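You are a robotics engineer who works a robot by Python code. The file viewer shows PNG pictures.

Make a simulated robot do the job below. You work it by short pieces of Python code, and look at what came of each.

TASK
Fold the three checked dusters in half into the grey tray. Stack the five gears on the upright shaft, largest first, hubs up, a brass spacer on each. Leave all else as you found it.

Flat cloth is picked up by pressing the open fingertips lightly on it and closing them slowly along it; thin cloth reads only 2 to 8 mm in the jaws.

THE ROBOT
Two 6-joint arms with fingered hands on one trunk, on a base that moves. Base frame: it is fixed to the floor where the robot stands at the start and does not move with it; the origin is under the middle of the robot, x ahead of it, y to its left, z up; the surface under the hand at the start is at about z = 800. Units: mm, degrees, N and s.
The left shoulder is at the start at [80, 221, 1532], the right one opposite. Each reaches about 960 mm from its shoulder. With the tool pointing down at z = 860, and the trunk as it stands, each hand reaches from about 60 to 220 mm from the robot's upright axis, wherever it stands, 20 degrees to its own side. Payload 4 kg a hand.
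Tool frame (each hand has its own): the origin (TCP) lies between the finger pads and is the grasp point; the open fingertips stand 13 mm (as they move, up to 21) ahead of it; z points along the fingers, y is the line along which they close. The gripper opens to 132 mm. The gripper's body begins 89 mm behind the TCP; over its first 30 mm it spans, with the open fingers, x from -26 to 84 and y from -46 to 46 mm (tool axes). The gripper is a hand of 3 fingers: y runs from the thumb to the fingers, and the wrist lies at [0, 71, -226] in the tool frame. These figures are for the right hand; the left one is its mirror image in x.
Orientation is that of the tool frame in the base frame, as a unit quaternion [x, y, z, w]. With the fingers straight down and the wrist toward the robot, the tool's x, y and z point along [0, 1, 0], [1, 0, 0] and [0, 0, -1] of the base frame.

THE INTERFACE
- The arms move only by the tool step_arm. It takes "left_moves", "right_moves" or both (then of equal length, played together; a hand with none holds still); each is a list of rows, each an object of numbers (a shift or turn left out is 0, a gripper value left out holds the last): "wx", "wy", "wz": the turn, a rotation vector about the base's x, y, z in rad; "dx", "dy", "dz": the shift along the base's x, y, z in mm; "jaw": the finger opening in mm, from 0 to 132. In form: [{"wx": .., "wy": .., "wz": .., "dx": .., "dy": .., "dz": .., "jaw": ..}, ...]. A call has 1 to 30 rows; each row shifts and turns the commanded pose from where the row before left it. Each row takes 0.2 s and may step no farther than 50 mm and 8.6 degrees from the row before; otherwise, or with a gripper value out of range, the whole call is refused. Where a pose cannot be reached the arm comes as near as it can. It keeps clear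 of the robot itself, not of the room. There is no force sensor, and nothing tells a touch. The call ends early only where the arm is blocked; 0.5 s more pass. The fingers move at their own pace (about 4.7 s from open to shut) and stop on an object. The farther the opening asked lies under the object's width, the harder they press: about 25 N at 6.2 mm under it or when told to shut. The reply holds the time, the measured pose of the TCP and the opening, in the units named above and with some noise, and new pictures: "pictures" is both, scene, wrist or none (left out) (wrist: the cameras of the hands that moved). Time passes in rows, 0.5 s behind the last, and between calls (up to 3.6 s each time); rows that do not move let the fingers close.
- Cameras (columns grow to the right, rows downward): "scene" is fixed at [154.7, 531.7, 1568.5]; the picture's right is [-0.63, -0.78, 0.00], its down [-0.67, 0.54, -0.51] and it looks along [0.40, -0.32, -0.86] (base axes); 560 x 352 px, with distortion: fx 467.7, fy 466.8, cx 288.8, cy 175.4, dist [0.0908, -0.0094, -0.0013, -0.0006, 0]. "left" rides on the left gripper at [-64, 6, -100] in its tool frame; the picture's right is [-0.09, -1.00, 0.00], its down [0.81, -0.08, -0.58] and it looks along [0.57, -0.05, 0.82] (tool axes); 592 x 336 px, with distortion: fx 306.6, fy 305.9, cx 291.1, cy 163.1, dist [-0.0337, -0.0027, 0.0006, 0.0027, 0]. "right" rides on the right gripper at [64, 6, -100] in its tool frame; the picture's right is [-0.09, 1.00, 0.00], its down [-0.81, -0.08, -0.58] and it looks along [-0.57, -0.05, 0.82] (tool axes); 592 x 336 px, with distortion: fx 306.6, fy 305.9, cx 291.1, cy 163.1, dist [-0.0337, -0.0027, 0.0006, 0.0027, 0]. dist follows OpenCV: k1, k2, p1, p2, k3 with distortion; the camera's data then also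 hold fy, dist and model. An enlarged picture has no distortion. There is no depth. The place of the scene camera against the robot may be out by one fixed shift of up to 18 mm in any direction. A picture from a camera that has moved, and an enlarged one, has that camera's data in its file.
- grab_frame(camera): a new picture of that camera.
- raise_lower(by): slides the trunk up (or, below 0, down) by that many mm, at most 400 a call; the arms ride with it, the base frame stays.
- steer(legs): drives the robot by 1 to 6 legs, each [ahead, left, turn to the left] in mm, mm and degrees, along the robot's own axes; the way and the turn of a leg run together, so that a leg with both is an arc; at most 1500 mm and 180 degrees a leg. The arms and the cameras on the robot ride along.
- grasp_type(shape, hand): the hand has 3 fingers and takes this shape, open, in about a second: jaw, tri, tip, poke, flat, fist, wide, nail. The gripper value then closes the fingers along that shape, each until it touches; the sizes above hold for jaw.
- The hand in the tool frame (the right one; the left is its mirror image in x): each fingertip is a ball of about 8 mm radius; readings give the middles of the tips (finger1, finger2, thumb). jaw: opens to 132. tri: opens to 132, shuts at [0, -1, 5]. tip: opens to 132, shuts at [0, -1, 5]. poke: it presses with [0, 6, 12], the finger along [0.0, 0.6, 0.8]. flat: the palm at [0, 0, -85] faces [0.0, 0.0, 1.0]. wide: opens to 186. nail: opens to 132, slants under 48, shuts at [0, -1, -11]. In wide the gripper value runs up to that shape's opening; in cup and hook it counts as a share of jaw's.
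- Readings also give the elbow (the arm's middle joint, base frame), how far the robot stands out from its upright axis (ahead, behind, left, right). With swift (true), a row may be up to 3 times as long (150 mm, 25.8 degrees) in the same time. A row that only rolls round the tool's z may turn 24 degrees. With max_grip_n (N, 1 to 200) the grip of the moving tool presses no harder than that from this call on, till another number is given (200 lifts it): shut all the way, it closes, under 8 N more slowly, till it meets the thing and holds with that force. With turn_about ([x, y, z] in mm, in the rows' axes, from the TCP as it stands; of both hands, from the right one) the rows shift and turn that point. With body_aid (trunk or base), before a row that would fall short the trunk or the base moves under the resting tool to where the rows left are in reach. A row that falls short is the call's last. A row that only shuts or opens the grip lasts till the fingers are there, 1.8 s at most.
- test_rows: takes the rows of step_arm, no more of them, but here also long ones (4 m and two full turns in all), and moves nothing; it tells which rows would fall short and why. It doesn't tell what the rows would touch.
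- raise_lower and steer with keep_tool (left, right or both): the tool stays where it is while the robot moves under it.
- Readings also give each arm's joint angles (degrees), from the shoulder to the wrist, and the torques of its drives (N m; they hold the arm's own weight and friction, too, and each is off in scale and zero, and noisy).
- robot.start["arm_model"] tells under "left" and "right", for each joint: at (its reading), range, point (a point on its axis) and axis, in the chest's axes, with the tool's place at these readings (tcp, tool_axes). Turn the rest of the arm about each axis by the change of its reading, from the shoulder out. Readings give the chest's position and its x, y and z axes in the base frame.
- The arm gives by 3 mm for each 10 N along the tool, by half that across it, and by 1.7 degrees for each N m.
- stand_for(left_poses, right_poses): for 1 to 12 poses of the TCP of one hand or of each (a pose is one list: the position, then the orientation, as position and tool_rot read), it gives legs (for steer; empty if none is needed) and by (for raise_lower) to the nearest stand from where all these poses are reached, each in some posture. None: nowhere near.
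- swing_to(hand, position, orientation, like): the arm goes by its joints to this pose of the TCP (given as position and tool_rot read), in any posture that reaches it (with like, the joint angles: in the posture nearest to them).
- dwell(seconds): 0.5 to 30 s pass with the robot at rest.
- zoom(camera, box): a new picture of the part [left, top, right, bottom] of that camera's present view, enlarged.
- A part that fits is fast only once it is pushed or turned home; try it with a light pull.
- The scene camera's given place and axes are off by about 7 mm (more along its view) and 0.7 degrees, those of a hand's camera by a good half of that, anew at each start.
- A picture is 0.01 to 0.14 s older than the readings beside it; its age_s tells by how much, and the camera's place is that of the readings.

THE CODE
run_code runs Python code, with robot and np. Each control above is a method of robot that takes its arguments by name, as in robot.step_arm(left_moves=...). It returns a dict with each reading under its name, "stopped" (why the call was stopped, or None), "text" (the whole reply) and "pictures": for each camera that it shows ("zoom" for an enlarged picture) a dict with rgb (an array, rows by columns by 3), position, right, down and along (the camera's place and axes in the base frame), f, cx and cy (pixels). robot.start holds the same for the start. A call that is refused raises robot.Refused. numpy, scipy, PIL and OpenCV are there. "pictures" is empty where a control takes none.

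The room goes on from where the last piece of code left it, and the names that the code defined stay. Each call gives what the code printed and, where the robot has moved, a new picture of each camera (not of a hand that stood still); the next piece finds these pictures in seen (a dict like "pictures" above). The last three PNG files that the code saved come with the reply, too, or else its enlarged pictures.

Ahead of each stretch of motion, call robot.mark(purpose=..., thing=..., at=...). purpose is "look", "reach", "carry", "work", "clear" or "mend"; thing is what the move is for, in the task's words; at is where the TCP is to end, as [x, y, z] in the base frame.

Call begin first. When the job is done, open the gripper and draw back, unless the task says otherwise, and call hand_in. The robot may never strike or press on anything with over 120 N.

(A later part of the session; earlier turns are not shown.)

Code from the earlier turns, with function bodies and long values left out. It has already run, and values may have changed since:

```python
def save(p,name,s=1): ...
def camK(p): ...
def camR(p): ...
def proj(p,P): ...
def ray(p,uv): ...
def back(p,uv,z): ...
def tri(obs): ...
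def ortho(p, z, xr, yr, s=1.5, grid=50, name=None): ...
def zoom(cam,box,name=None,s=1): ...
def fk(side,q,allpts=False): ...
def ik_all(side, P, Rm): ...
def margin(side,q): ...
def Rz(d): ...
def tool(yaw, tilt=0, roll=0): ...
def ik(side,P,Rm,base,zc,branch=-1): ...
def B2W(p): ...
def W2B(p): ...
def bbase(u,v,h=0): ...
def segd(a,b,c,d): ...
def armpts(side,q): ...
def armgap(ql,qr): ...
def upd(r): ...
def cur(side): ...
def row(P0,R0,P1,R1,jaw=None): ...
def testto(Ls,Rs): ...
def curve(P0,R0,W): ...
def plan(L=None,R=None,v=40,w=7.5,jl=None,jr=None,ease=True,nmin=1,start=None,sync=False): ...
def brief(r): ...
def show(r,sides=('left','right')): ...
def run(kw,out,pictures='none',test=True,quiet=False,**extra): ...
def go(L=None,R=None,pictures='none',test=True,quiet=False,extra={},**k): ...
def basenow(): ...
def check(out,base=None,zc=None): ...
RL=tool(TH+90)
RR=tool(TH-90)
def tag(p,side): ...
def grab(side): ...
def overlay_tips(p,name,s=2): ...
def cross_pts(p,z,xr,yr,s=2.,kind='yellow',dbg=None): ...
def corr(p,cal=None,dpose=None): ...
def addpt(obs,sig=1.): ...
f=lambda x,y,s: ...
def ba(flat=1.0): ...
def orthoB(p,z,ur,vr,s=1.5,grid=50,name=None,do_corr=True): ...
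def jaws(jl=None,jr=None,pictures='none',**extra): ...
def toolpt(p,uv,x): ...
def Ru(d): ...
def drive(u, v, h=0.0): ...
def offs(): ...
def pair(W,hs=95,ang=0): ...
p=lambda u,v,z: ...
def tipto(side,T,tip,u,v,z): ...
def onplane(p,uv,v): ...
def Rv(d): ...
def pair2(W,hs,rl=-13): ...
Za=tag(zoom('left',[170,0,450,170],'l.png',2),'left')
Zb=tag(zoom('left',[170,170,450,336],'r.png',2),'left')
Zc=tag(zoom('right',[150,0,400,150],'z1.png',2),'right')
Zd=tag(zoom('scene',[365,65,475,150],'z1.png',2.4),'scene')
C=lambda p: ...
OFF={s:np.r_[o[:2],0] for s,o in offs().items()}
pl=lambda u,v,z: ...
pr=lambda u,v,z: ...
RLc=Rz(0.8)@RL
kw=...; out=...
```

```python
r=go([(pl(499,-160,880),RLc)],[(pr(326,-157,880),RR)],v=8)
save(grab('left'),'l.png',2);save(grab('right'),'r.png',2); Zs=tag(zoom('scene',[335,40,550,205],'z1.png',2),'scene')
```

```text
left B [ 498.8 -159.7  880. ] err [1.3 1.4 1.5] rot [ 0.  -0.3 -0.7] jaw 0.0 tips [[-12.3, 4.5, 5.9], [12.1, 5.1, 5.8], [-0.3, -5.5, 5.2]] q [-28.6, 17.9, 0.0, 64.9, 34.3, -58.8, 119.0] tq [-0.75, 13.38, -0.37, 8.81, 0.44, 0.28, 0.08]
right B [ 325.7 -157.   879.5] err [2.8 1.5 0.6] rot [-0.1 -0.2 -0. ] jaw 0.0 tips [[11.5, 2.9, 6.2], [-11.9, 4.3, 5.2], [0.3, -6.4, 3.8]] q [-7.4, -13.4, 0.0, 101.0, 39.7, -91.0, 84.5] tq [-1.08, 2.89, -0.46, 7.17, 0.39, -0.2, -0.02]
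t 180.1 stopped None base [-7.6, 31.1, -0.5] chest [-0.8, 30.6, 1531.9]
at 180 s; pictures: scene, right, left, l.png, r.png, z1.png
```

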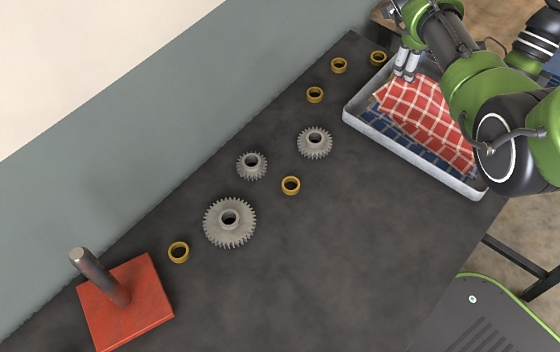

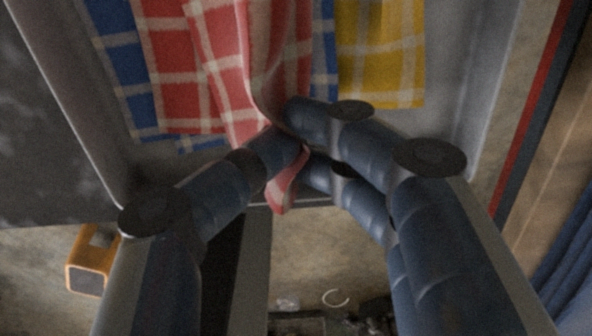

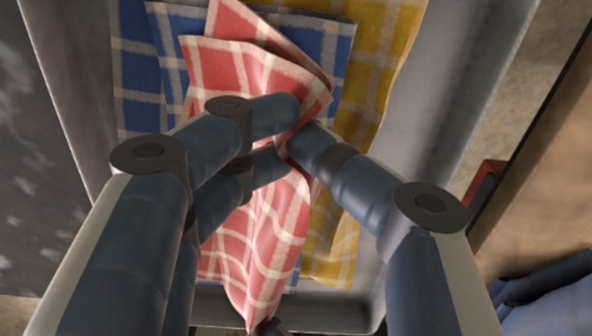

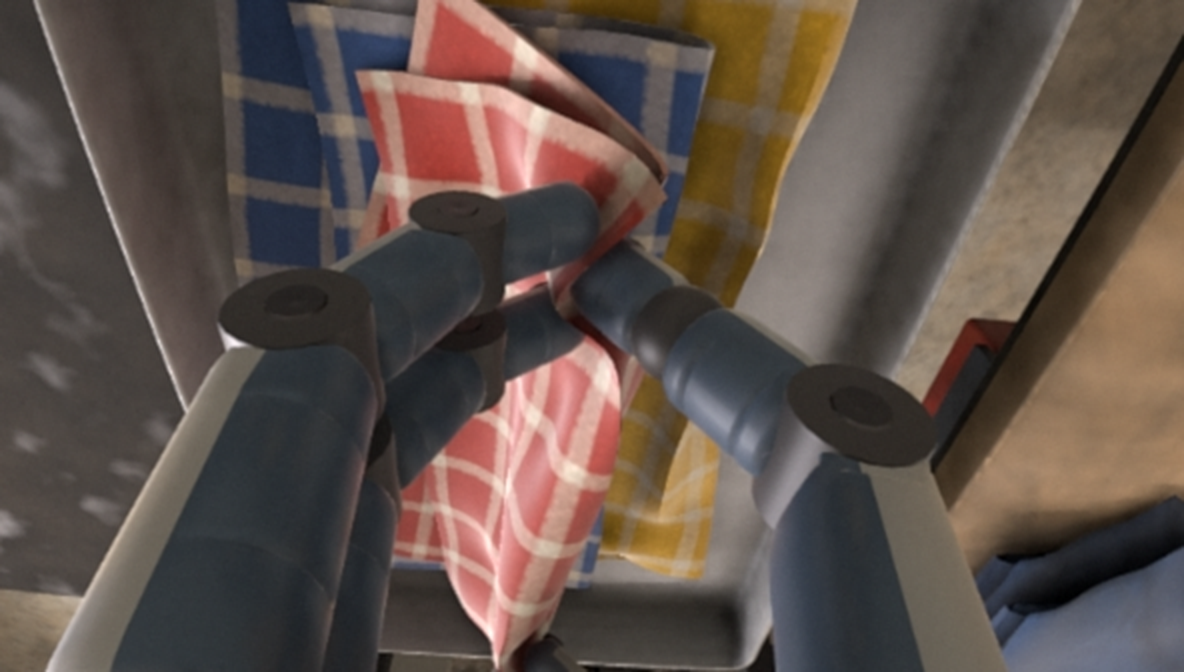

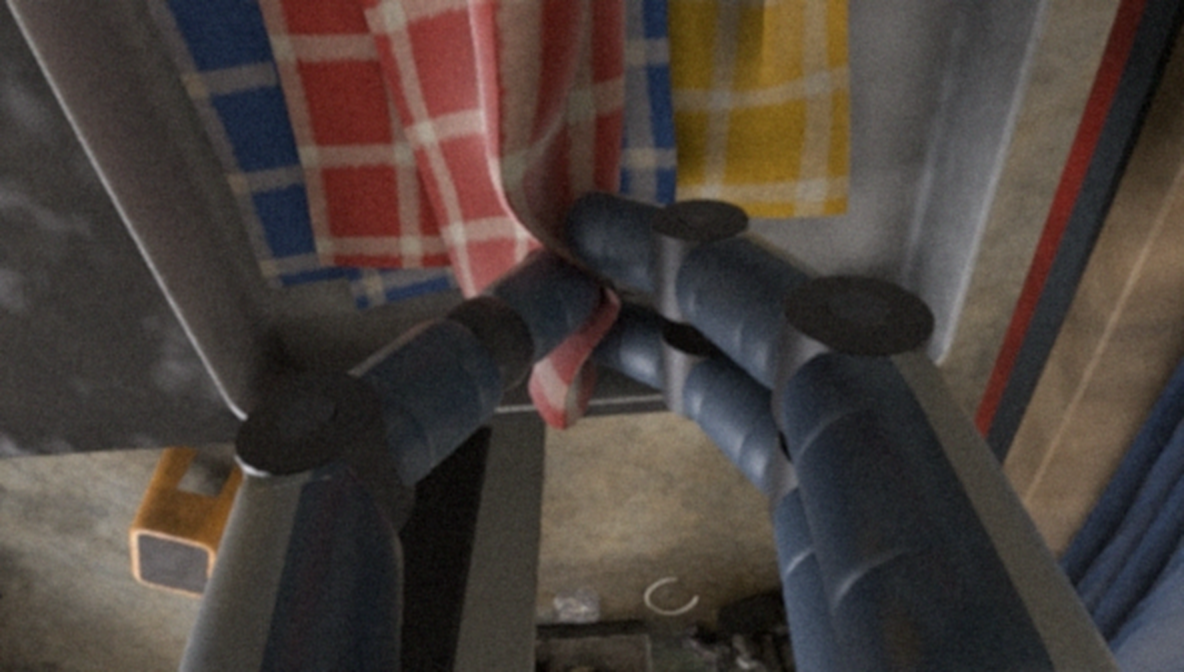

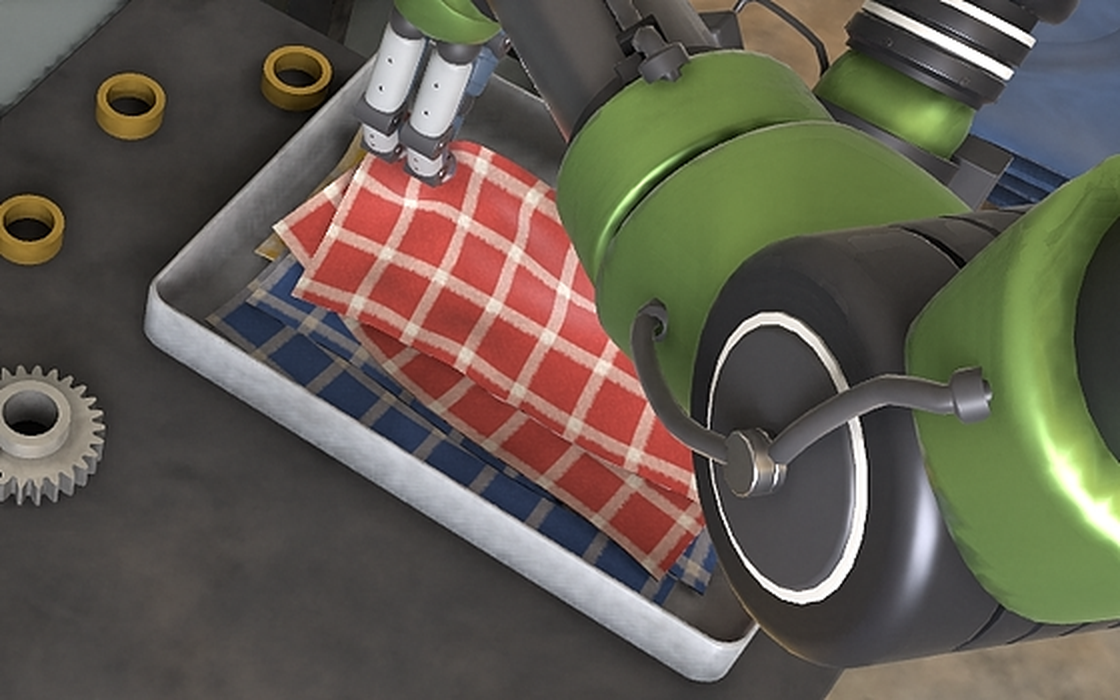

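```python
r=go([(pl(501,-130,925),RLc),(pl(502,-90,962),RLc)],[(pr(324,-130,925),RR),(pr(322,-90,962),RR)],v=12,sync=True)
save(grab('left'),'l.png',2);save(grab('right'),'r.png',2); Zs=tag(zoom('scene',[335,40,550,205],'z1.png',2),'scene')
```

```text
left B [501.5 -89.8 962.2] err [1.1 1.2 1.7] rot [ 0.  -0.3 -0.7] jaw 0.0 tips [[-12.3, 4.5, 5.9], [12.1, 5.1, 5.8], [-0.3, -5.5, 5.2]] q [-21.6, 10.0, 0.0, 89.6, 33.1, -76.7, 122.7] tq [-0.02, 12.67, -0.43, 9.14, 0.47, 0.38, 0.0]
right B [322.9 -90.2 962.3] err [4.  1.6 1.4] rot [-0.1 -0.2 -0. ] jaw 0.0 tips [[11.5, 2.9, 6.2], [-11.9, 4.3, 5.2], [0.3, -6.4, 3.8]] q [-20.6, -14.0, 0.0, 115.3, 39.4, -93.2, 103.4] tq [-0.65, 2.84, -0.46, 7.21, 0.47, -0.11, 0.02]
t 183.2 stopped None base [-7.6, 31.1, -0.5] chest [-0.8, 30.9, 1531.9]
at 184 s; pictures: scene, right, left, l.png, r.png, z1.png
```

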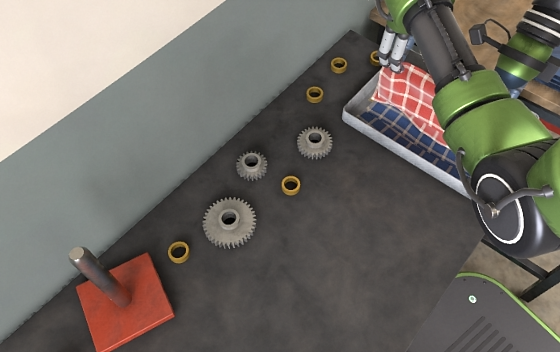

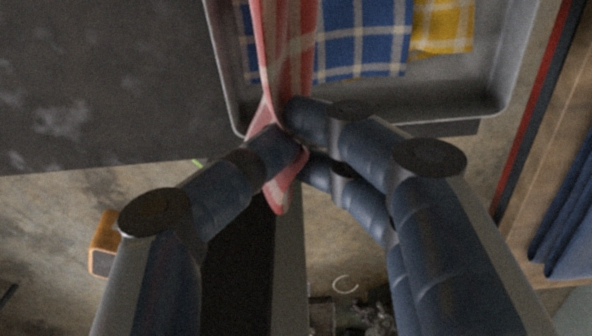

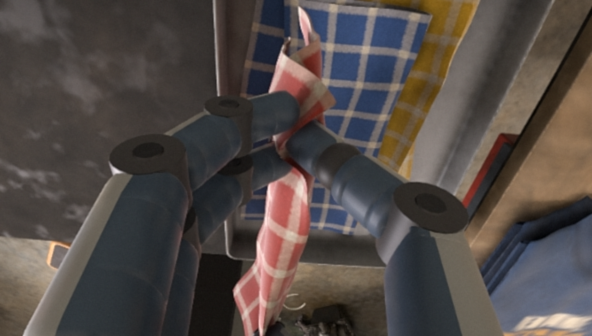

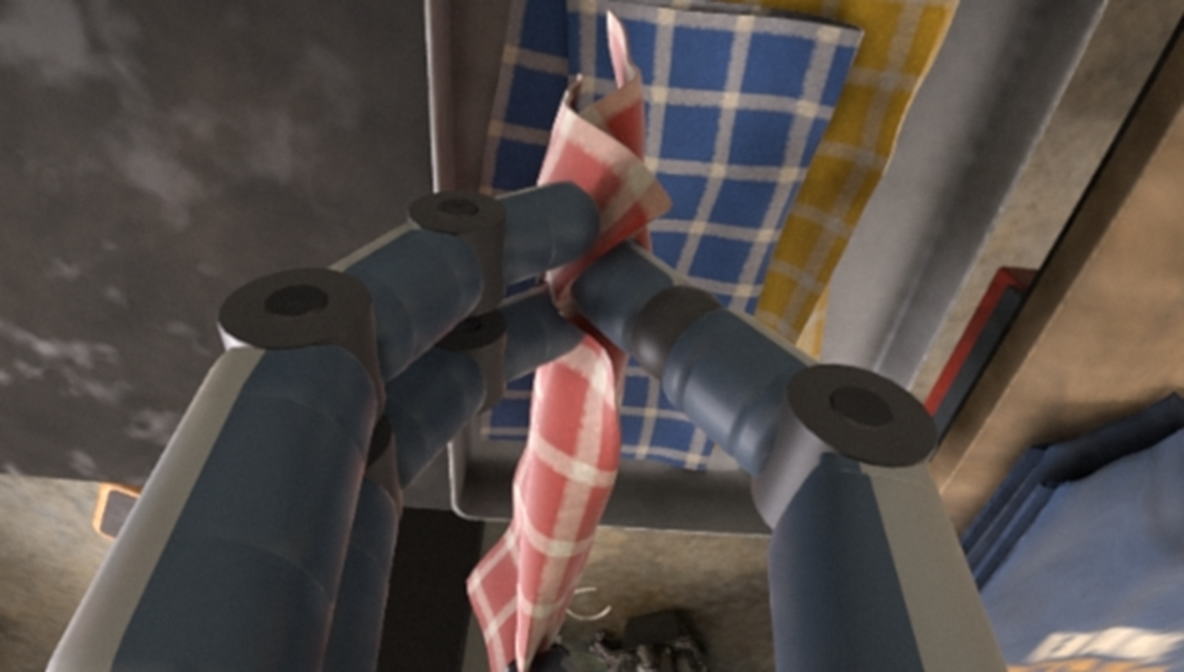

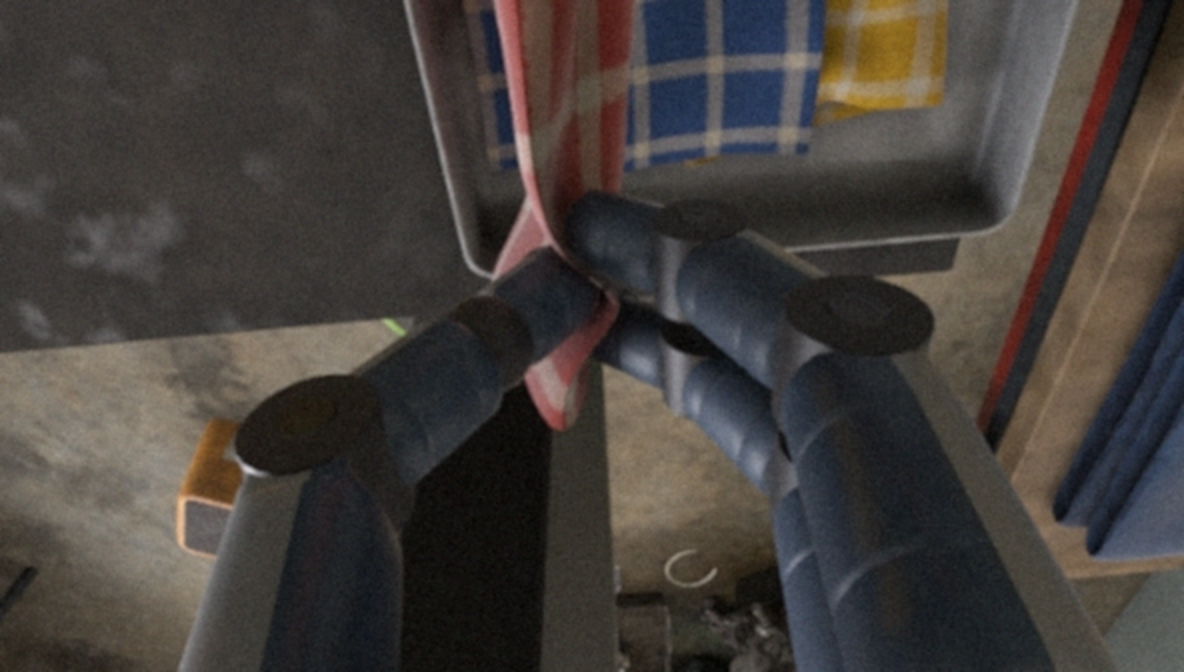

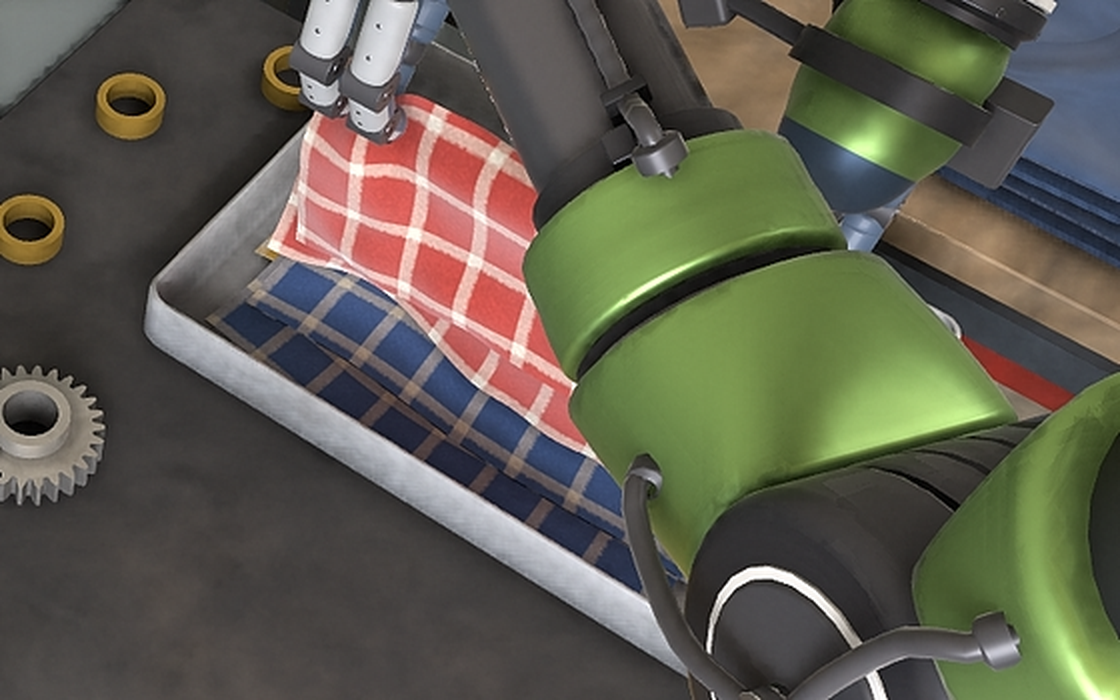

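```python
Lc=grab('left')
for a,b in [((612,13),(268,249)),((578,75),(297,237))]:
    X,e=tri([(C(Lc),f(*a,2)),(C(Zs),f(*b,2))]); print(W2B(X),e)
print(onplane(Zs,[f(x,y,2) for x,y in [(400,300),(440,345),(480,385),(530,425),(460,325),(515,365),(560,392)]],-92))
zoom('scene',[365,75,455,150],'z1.png',2.4); zoom('left',[250,0,370,100],'l.png',2);
```

```text
[535.  -95.3 835.1] [array([-0.9, -1.8]), array([ 1.4, -0. ])]
[519.2 -86.2 863.6] [array([0. , 0.1]), array([-0.1,  0. ])]
[[464.4 -92.  855.1]
 [439.5 -92.  842. ]
 [415.3 -92.  831.9]
 [386.8 -92.  825.5]
 [433.8 -92.  861.2]
 [403.8 -92.  856.7]
 [380.6 -92.  856.3]]
at 184 s; pictures: z1.png, l.png
```

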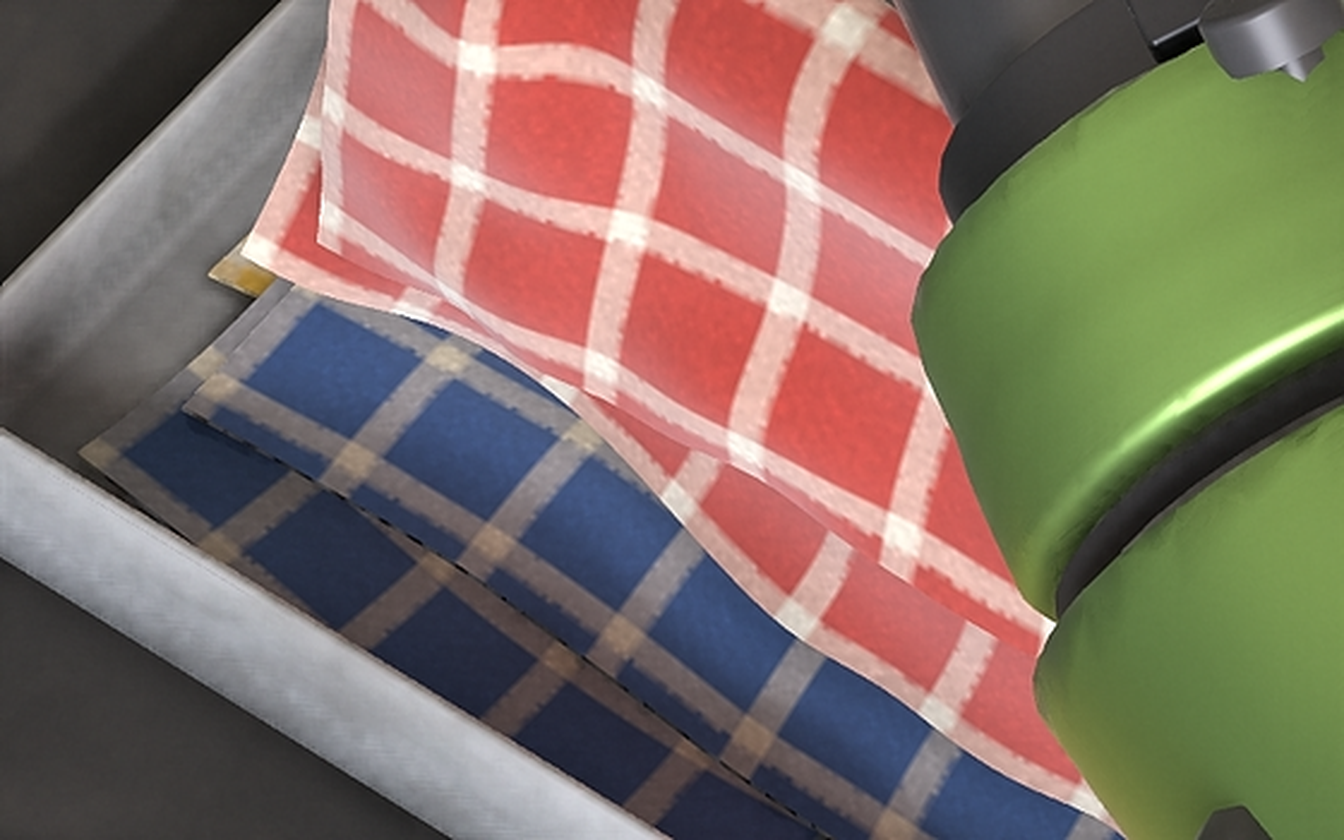

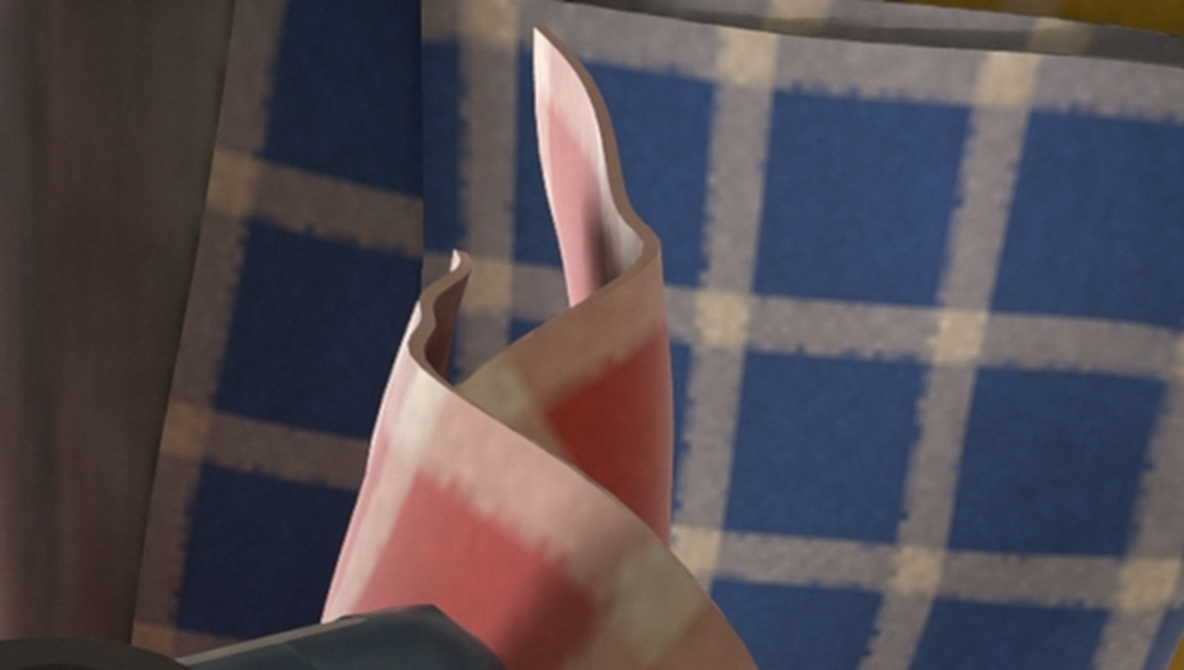

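```python
def pr2(W): return [(pl(502.5,v,z),RLc) for v,z in W],[(pr(323,v,z),RR) for v,z in W]
L,R=pr2([(-80,950),(-84,940),(-98,930),(-94,921),(-82,914),(-86,906),(-100,895),(-120,877)])
r=go(L,R,v=6,sync=True)
Lc=grab('left');Rc=grab('right'); save(Lc,'l.png',2);save(Rc,'r.png',2); Zs=tag(zoom('scene',[335,40,550,205],'z1.png',2),'scene')
```

```text
left B [ 501.7 -119.6  877.6] err [0.7 1.3 2.1] rot [ 0.  -0.3 -0.7] jaw 0.0 tips [[-12.3, 4.5, 5.9], [12.1, 5.1, 5.8], [-0.3, -5.5, 5.2]] q [-24.6, 13.9, 0.0, 70.2, 35.3, -62.1, 116.1] tq [-0.79, 13.35, -0.36, 7.95, 0.51, 0.49, -0.02]
right B [ 323.4 -119.8  877.2] err [3.5 1.8 1.3] rot [-0.1 -0.2 -0. ] jaw 0.0 tips [[11.5, 2.9, 6.2], [-11.9, 4.3, 5.2], [0.3, -6.4, 3.8]] q [-14.7, -13.8, 0.0, 100.9, 39.9, -86.0, 89.8] tq [-0.31, 1.71, 0.06, 6.4, 0.36, -0.05, -0.08]
t 190.2 stopped None base [-7.6, 31.1, -0.5] chest [-0.7, 30.8, 1531.9]
at 191 s; pictures: scene, right, left, l.png, r.png, z1.png
```

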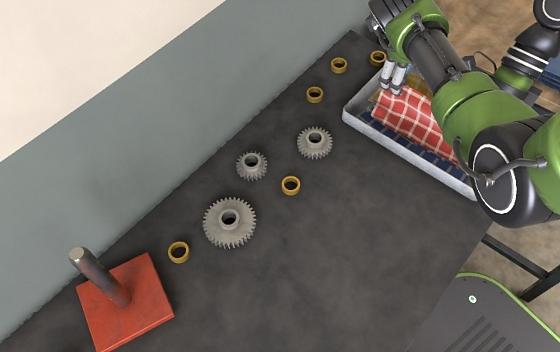

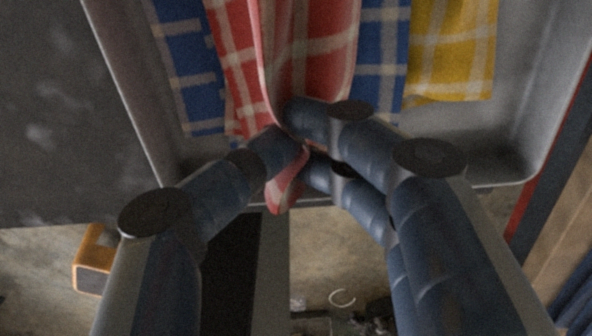

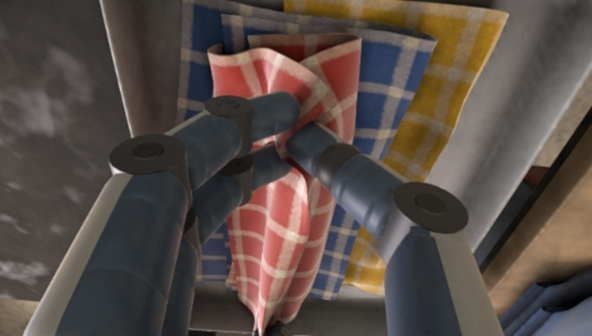

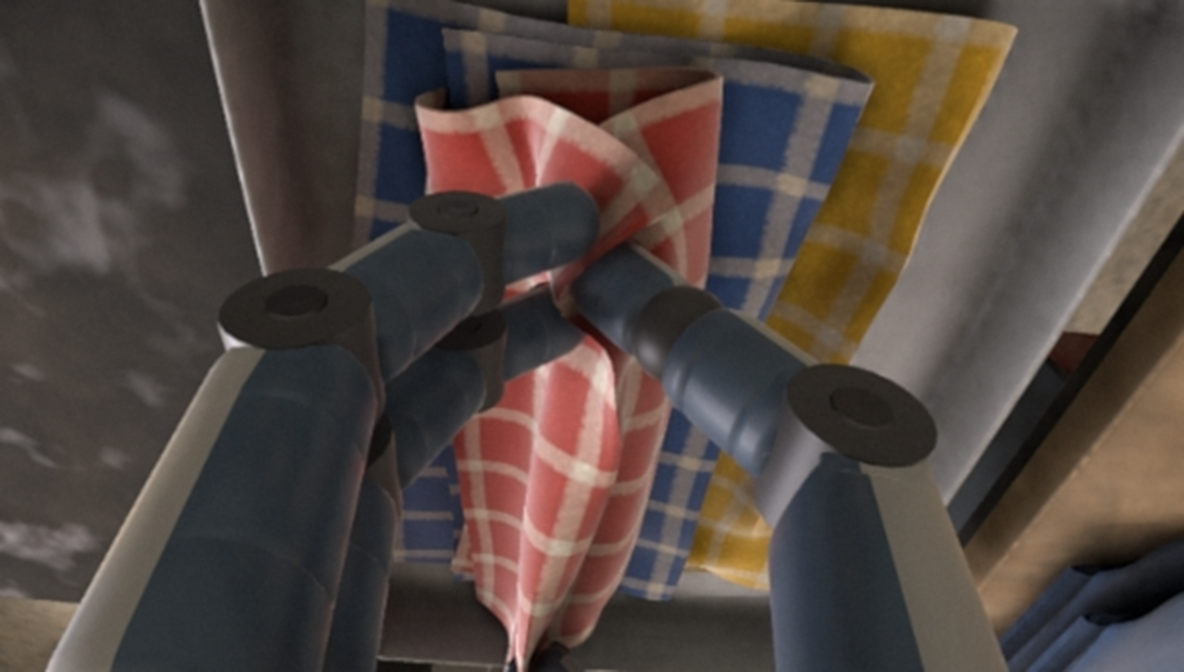

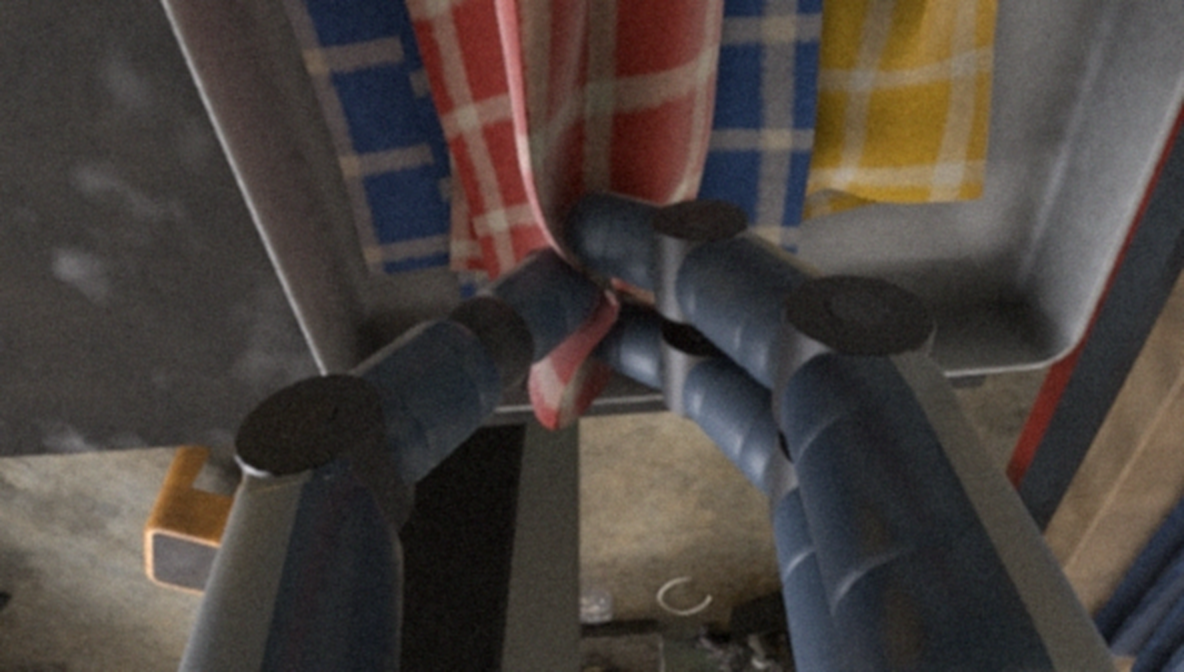

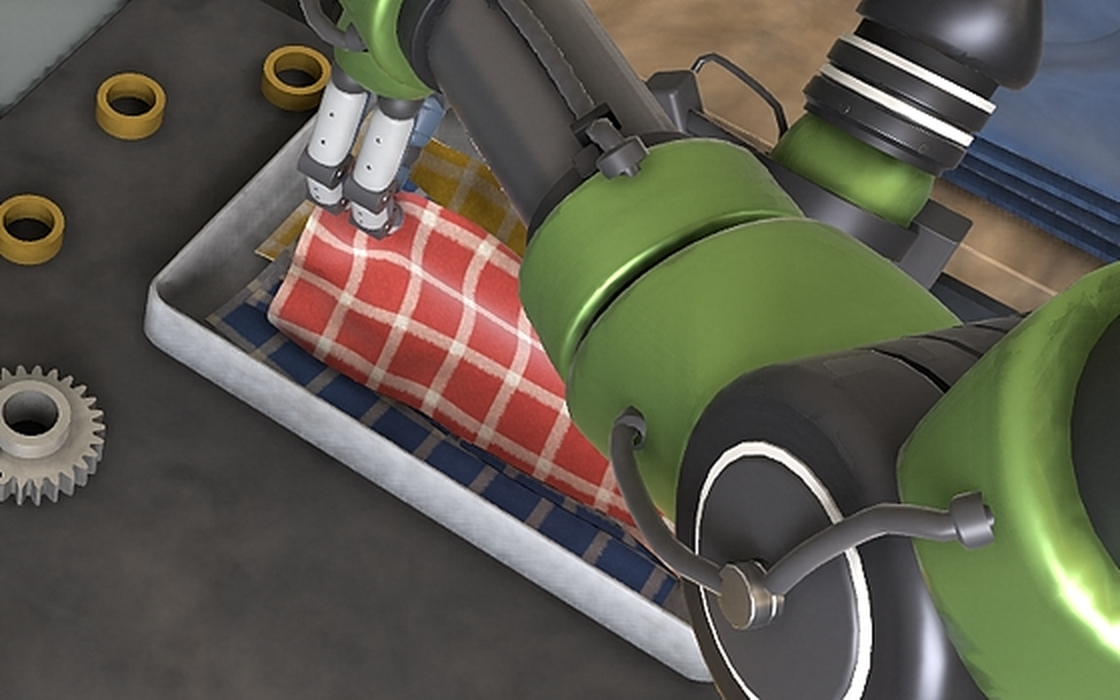

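```python
L,R=pr2([(-148,862),(-168,845),(-177,836)])
r=go(L,R,v=7,sync=True)
Lc=grab('left');Rc=grab('right'); save(Lc,'l.png',2);save(Rc,'r.png',2); Zs=tag(zoom('scene',[335,40,550,205],'z1.png',2),'scene')
```

```text
left B [ 501.7 -176.6  836.7] err [0.8 1.3 2.2] rot [ 0.2 -0.3 -0.7] jaw 0.0 tips [[-12.3, 4.5, 5.9], [12.1, 5.1, 5.8], [-0.3, -5.5, 5.2]] q [-29.8, 23.7, 0.0, 48.5, 38.4, -49.6, 112.5] tq [-0.77, 16.0, -0.2, 7.68, 0.5, 0.53, -0.14]
right B [ 322.9 -176.6  836.4] err [2.9 1.9 1.5] rot [-0.1 -0.4 -0. ] jaw 0.0 tips [[11.5, 2.9, 6.2], [-11.9, 4.3, 5.2], [0.3, -6.4, 3.8]] q [-3.4, -12.1, 0.0, 92.5, 39.4, -88.0, 76.9] tq [-0.58, 2.72, -0.47, 6.01, 0.24, -0.29, -0.01]
t 197.0 stopped None base [-7.6, 31.1, -0.5] chest [-0.5, 30.4, 1531.9]
at 197 s; pictures: scene, right, left, l.png, r.png, z1.png
```

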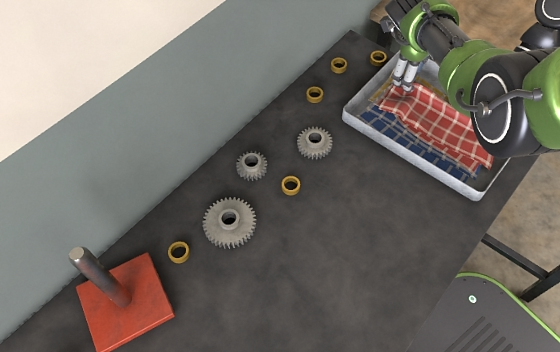

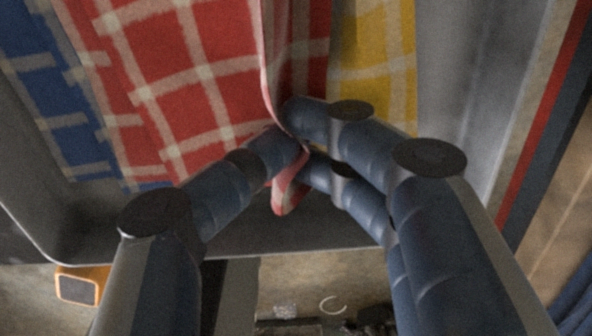

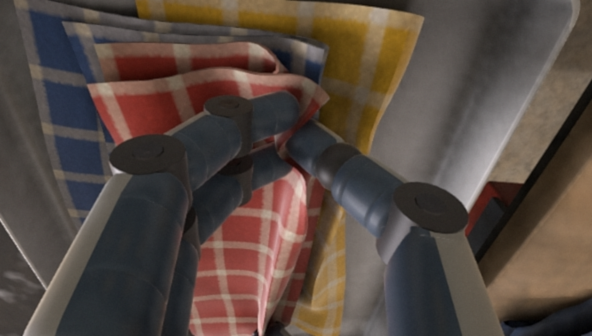

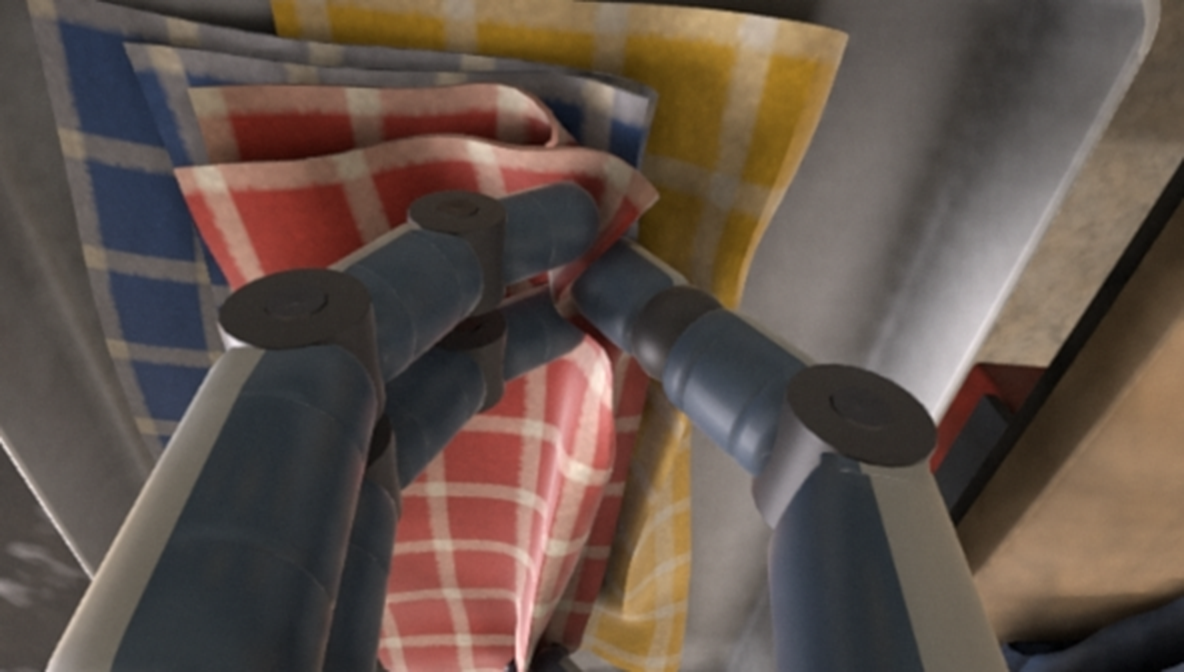

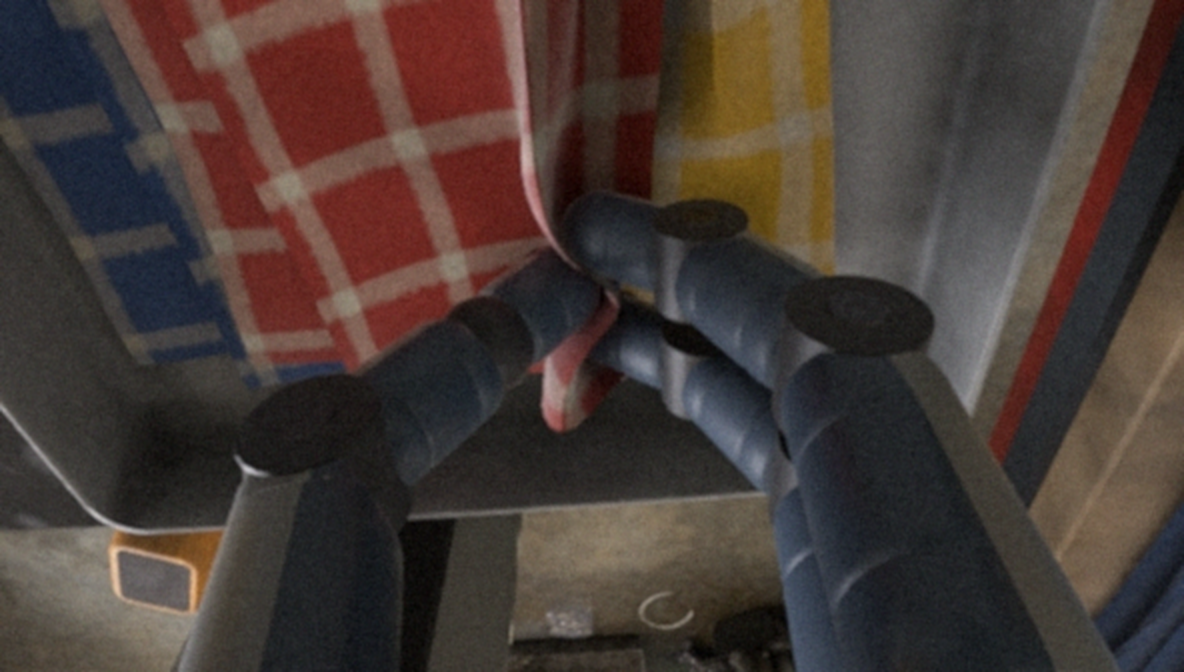

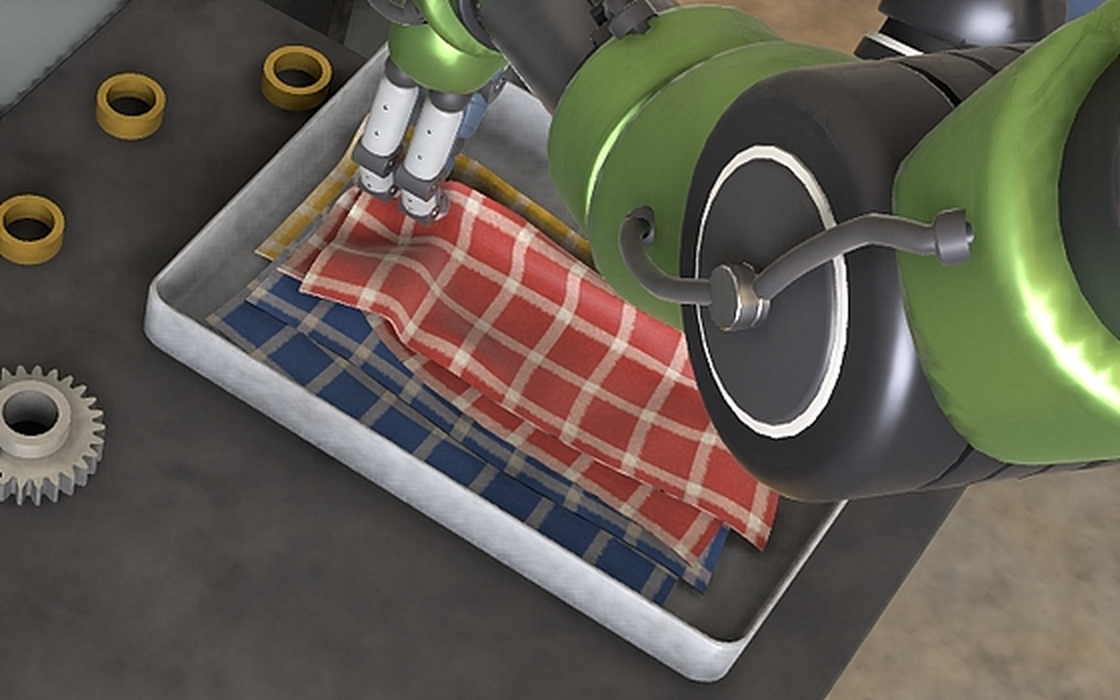

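```python
a=orthoB(Lc,811,(240,580),(-280,-20),2);b=orthoB(Rc,811,(240,580),(-280,-20),2);c=orthoB(Zs,811,(240,580),(-280,-20),2); save(np.hstack([a,b,c]),'o.png')
zoom('scene',[440,125,510,190],'z1.png',2);
```

```text
at 197 s; pictures: o.png, z1.png
```

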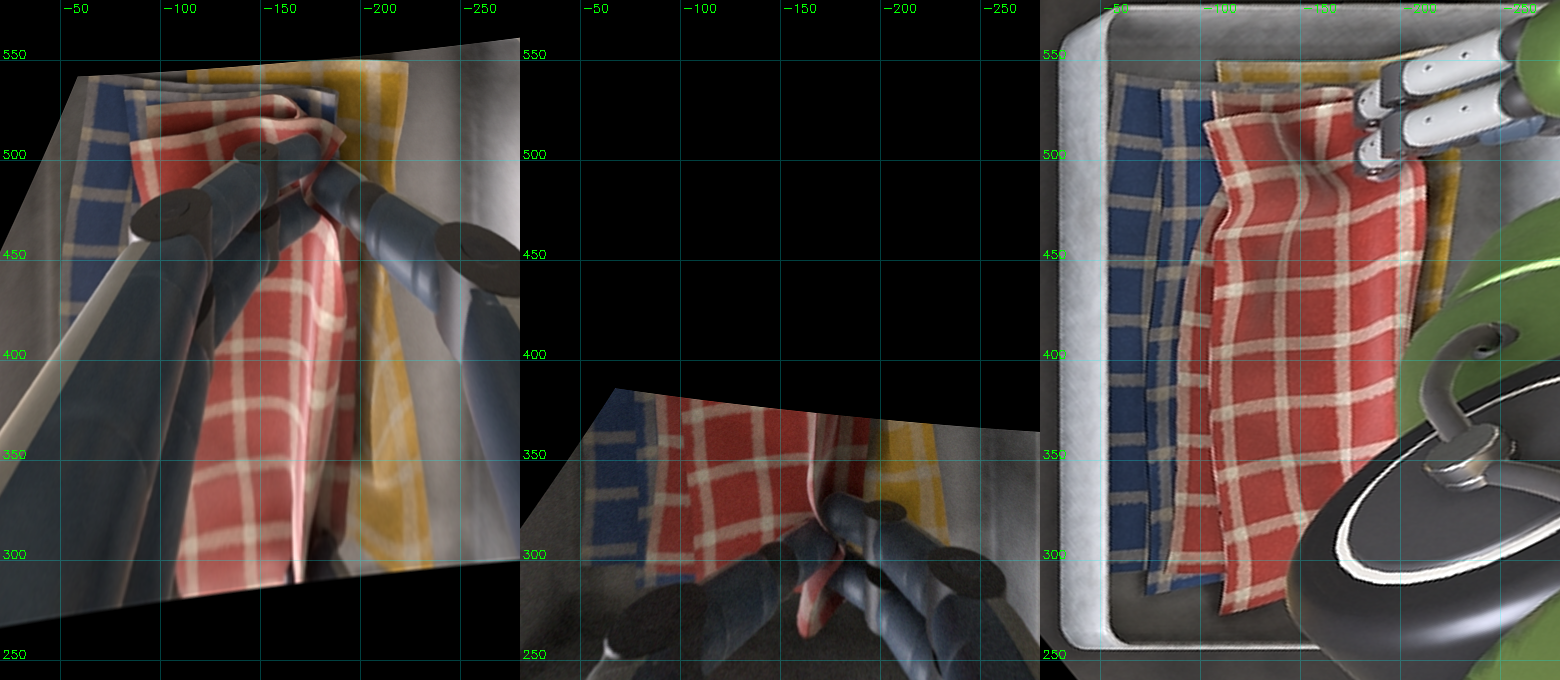

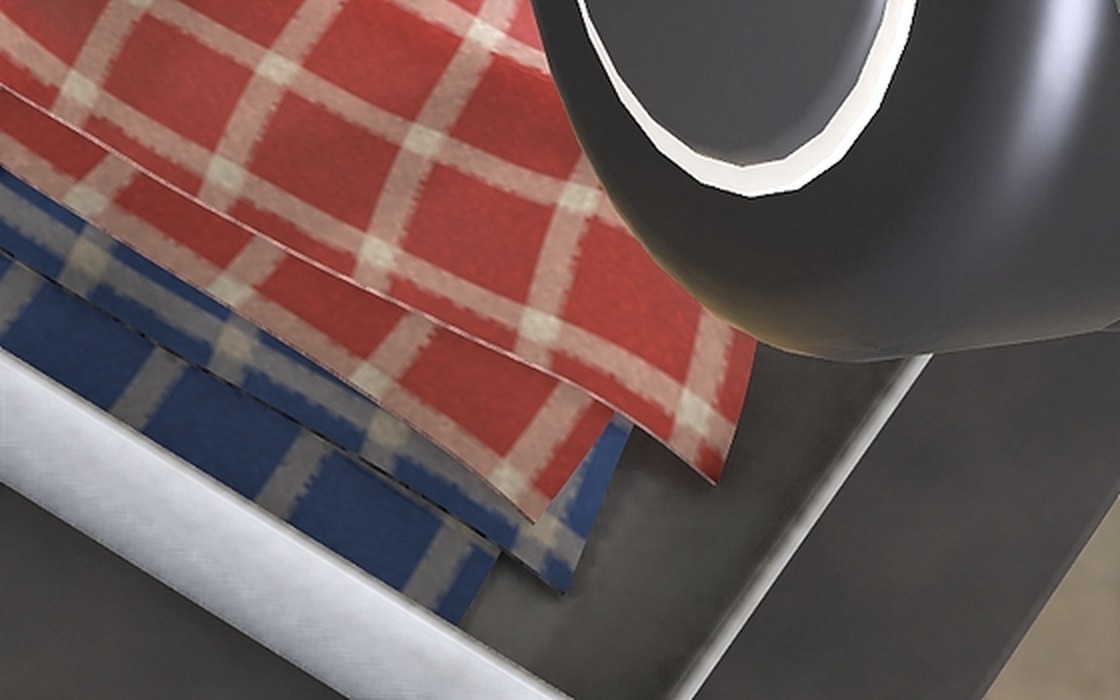

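```python
WL=[(503,-138,878),(508,-98,912),(515,-76,919),(515,-82,909),(515,-100,899),(514,-128,877),(513,-158,851),(512,-174,836)]
WR=[(324,-138,878),(329,-98,910),(336,-80,915),(336,-80,903),(336,-92,891),(335,-116,871),(334,-143,848),(333,-157,836)]
r=go([(pl(*w),RLc) for w in WL],[(pr(*w),RR) for w in WR],v=9,sync=True)
Lc=grab('left');Rc=grab('right'); Zs=tag(zoom('scene',[335,40,550,205],'z1.png',2),'scene')
a=orthoB(Lc,812,(240,580),(-280,-20),2);b=orthoB(Rc,812,(240,580),(-280,-20),2);c=orthoB(Zs,812,(240,580),(-280,-20),2); save(np.hstack([a,b,c]),'o.png')
```

```text
left B [ 511.  -173.9  836.3] err [0.6 1.  1.8] rot [ 0.2 -0.3 -0.7] jaw 0.0 tips [[-12.3, 4.5, 5.9], [12.1, 5.1, 5.8], [-0.3, -5.5, 5.2]] q [-28.9, 25.0, 0.0, 46.3, 39.2, -49.5, 110.9] tq [-0.32, 16.98, -0.86, 8.12, 0.39, 0.82, -0.24]
right B [ 332.9 -156.5  836.4] err [2.9 2.  1.5] rot [-0.1 -0.4 -0. ] jaw 0.0 tips [[11.5, 2.9, 6.2], [-11.9, 4.3, 5.2], [0.3, -6.4, 3.8]] q [-7.6, -11.0, 0.0, 91.5, 39.9, -85.4, 80.1] tq [-0.62, 2.19, -0.2, 5.85, 0.34, -0.65, 0.08]
t 206.5 stopped None base [-7.6, 31.1, -0.5] chest [-0.7, 30.6, 1531.9]
at 206 s; pictures: scene, right, left, z1.png, o.png
```

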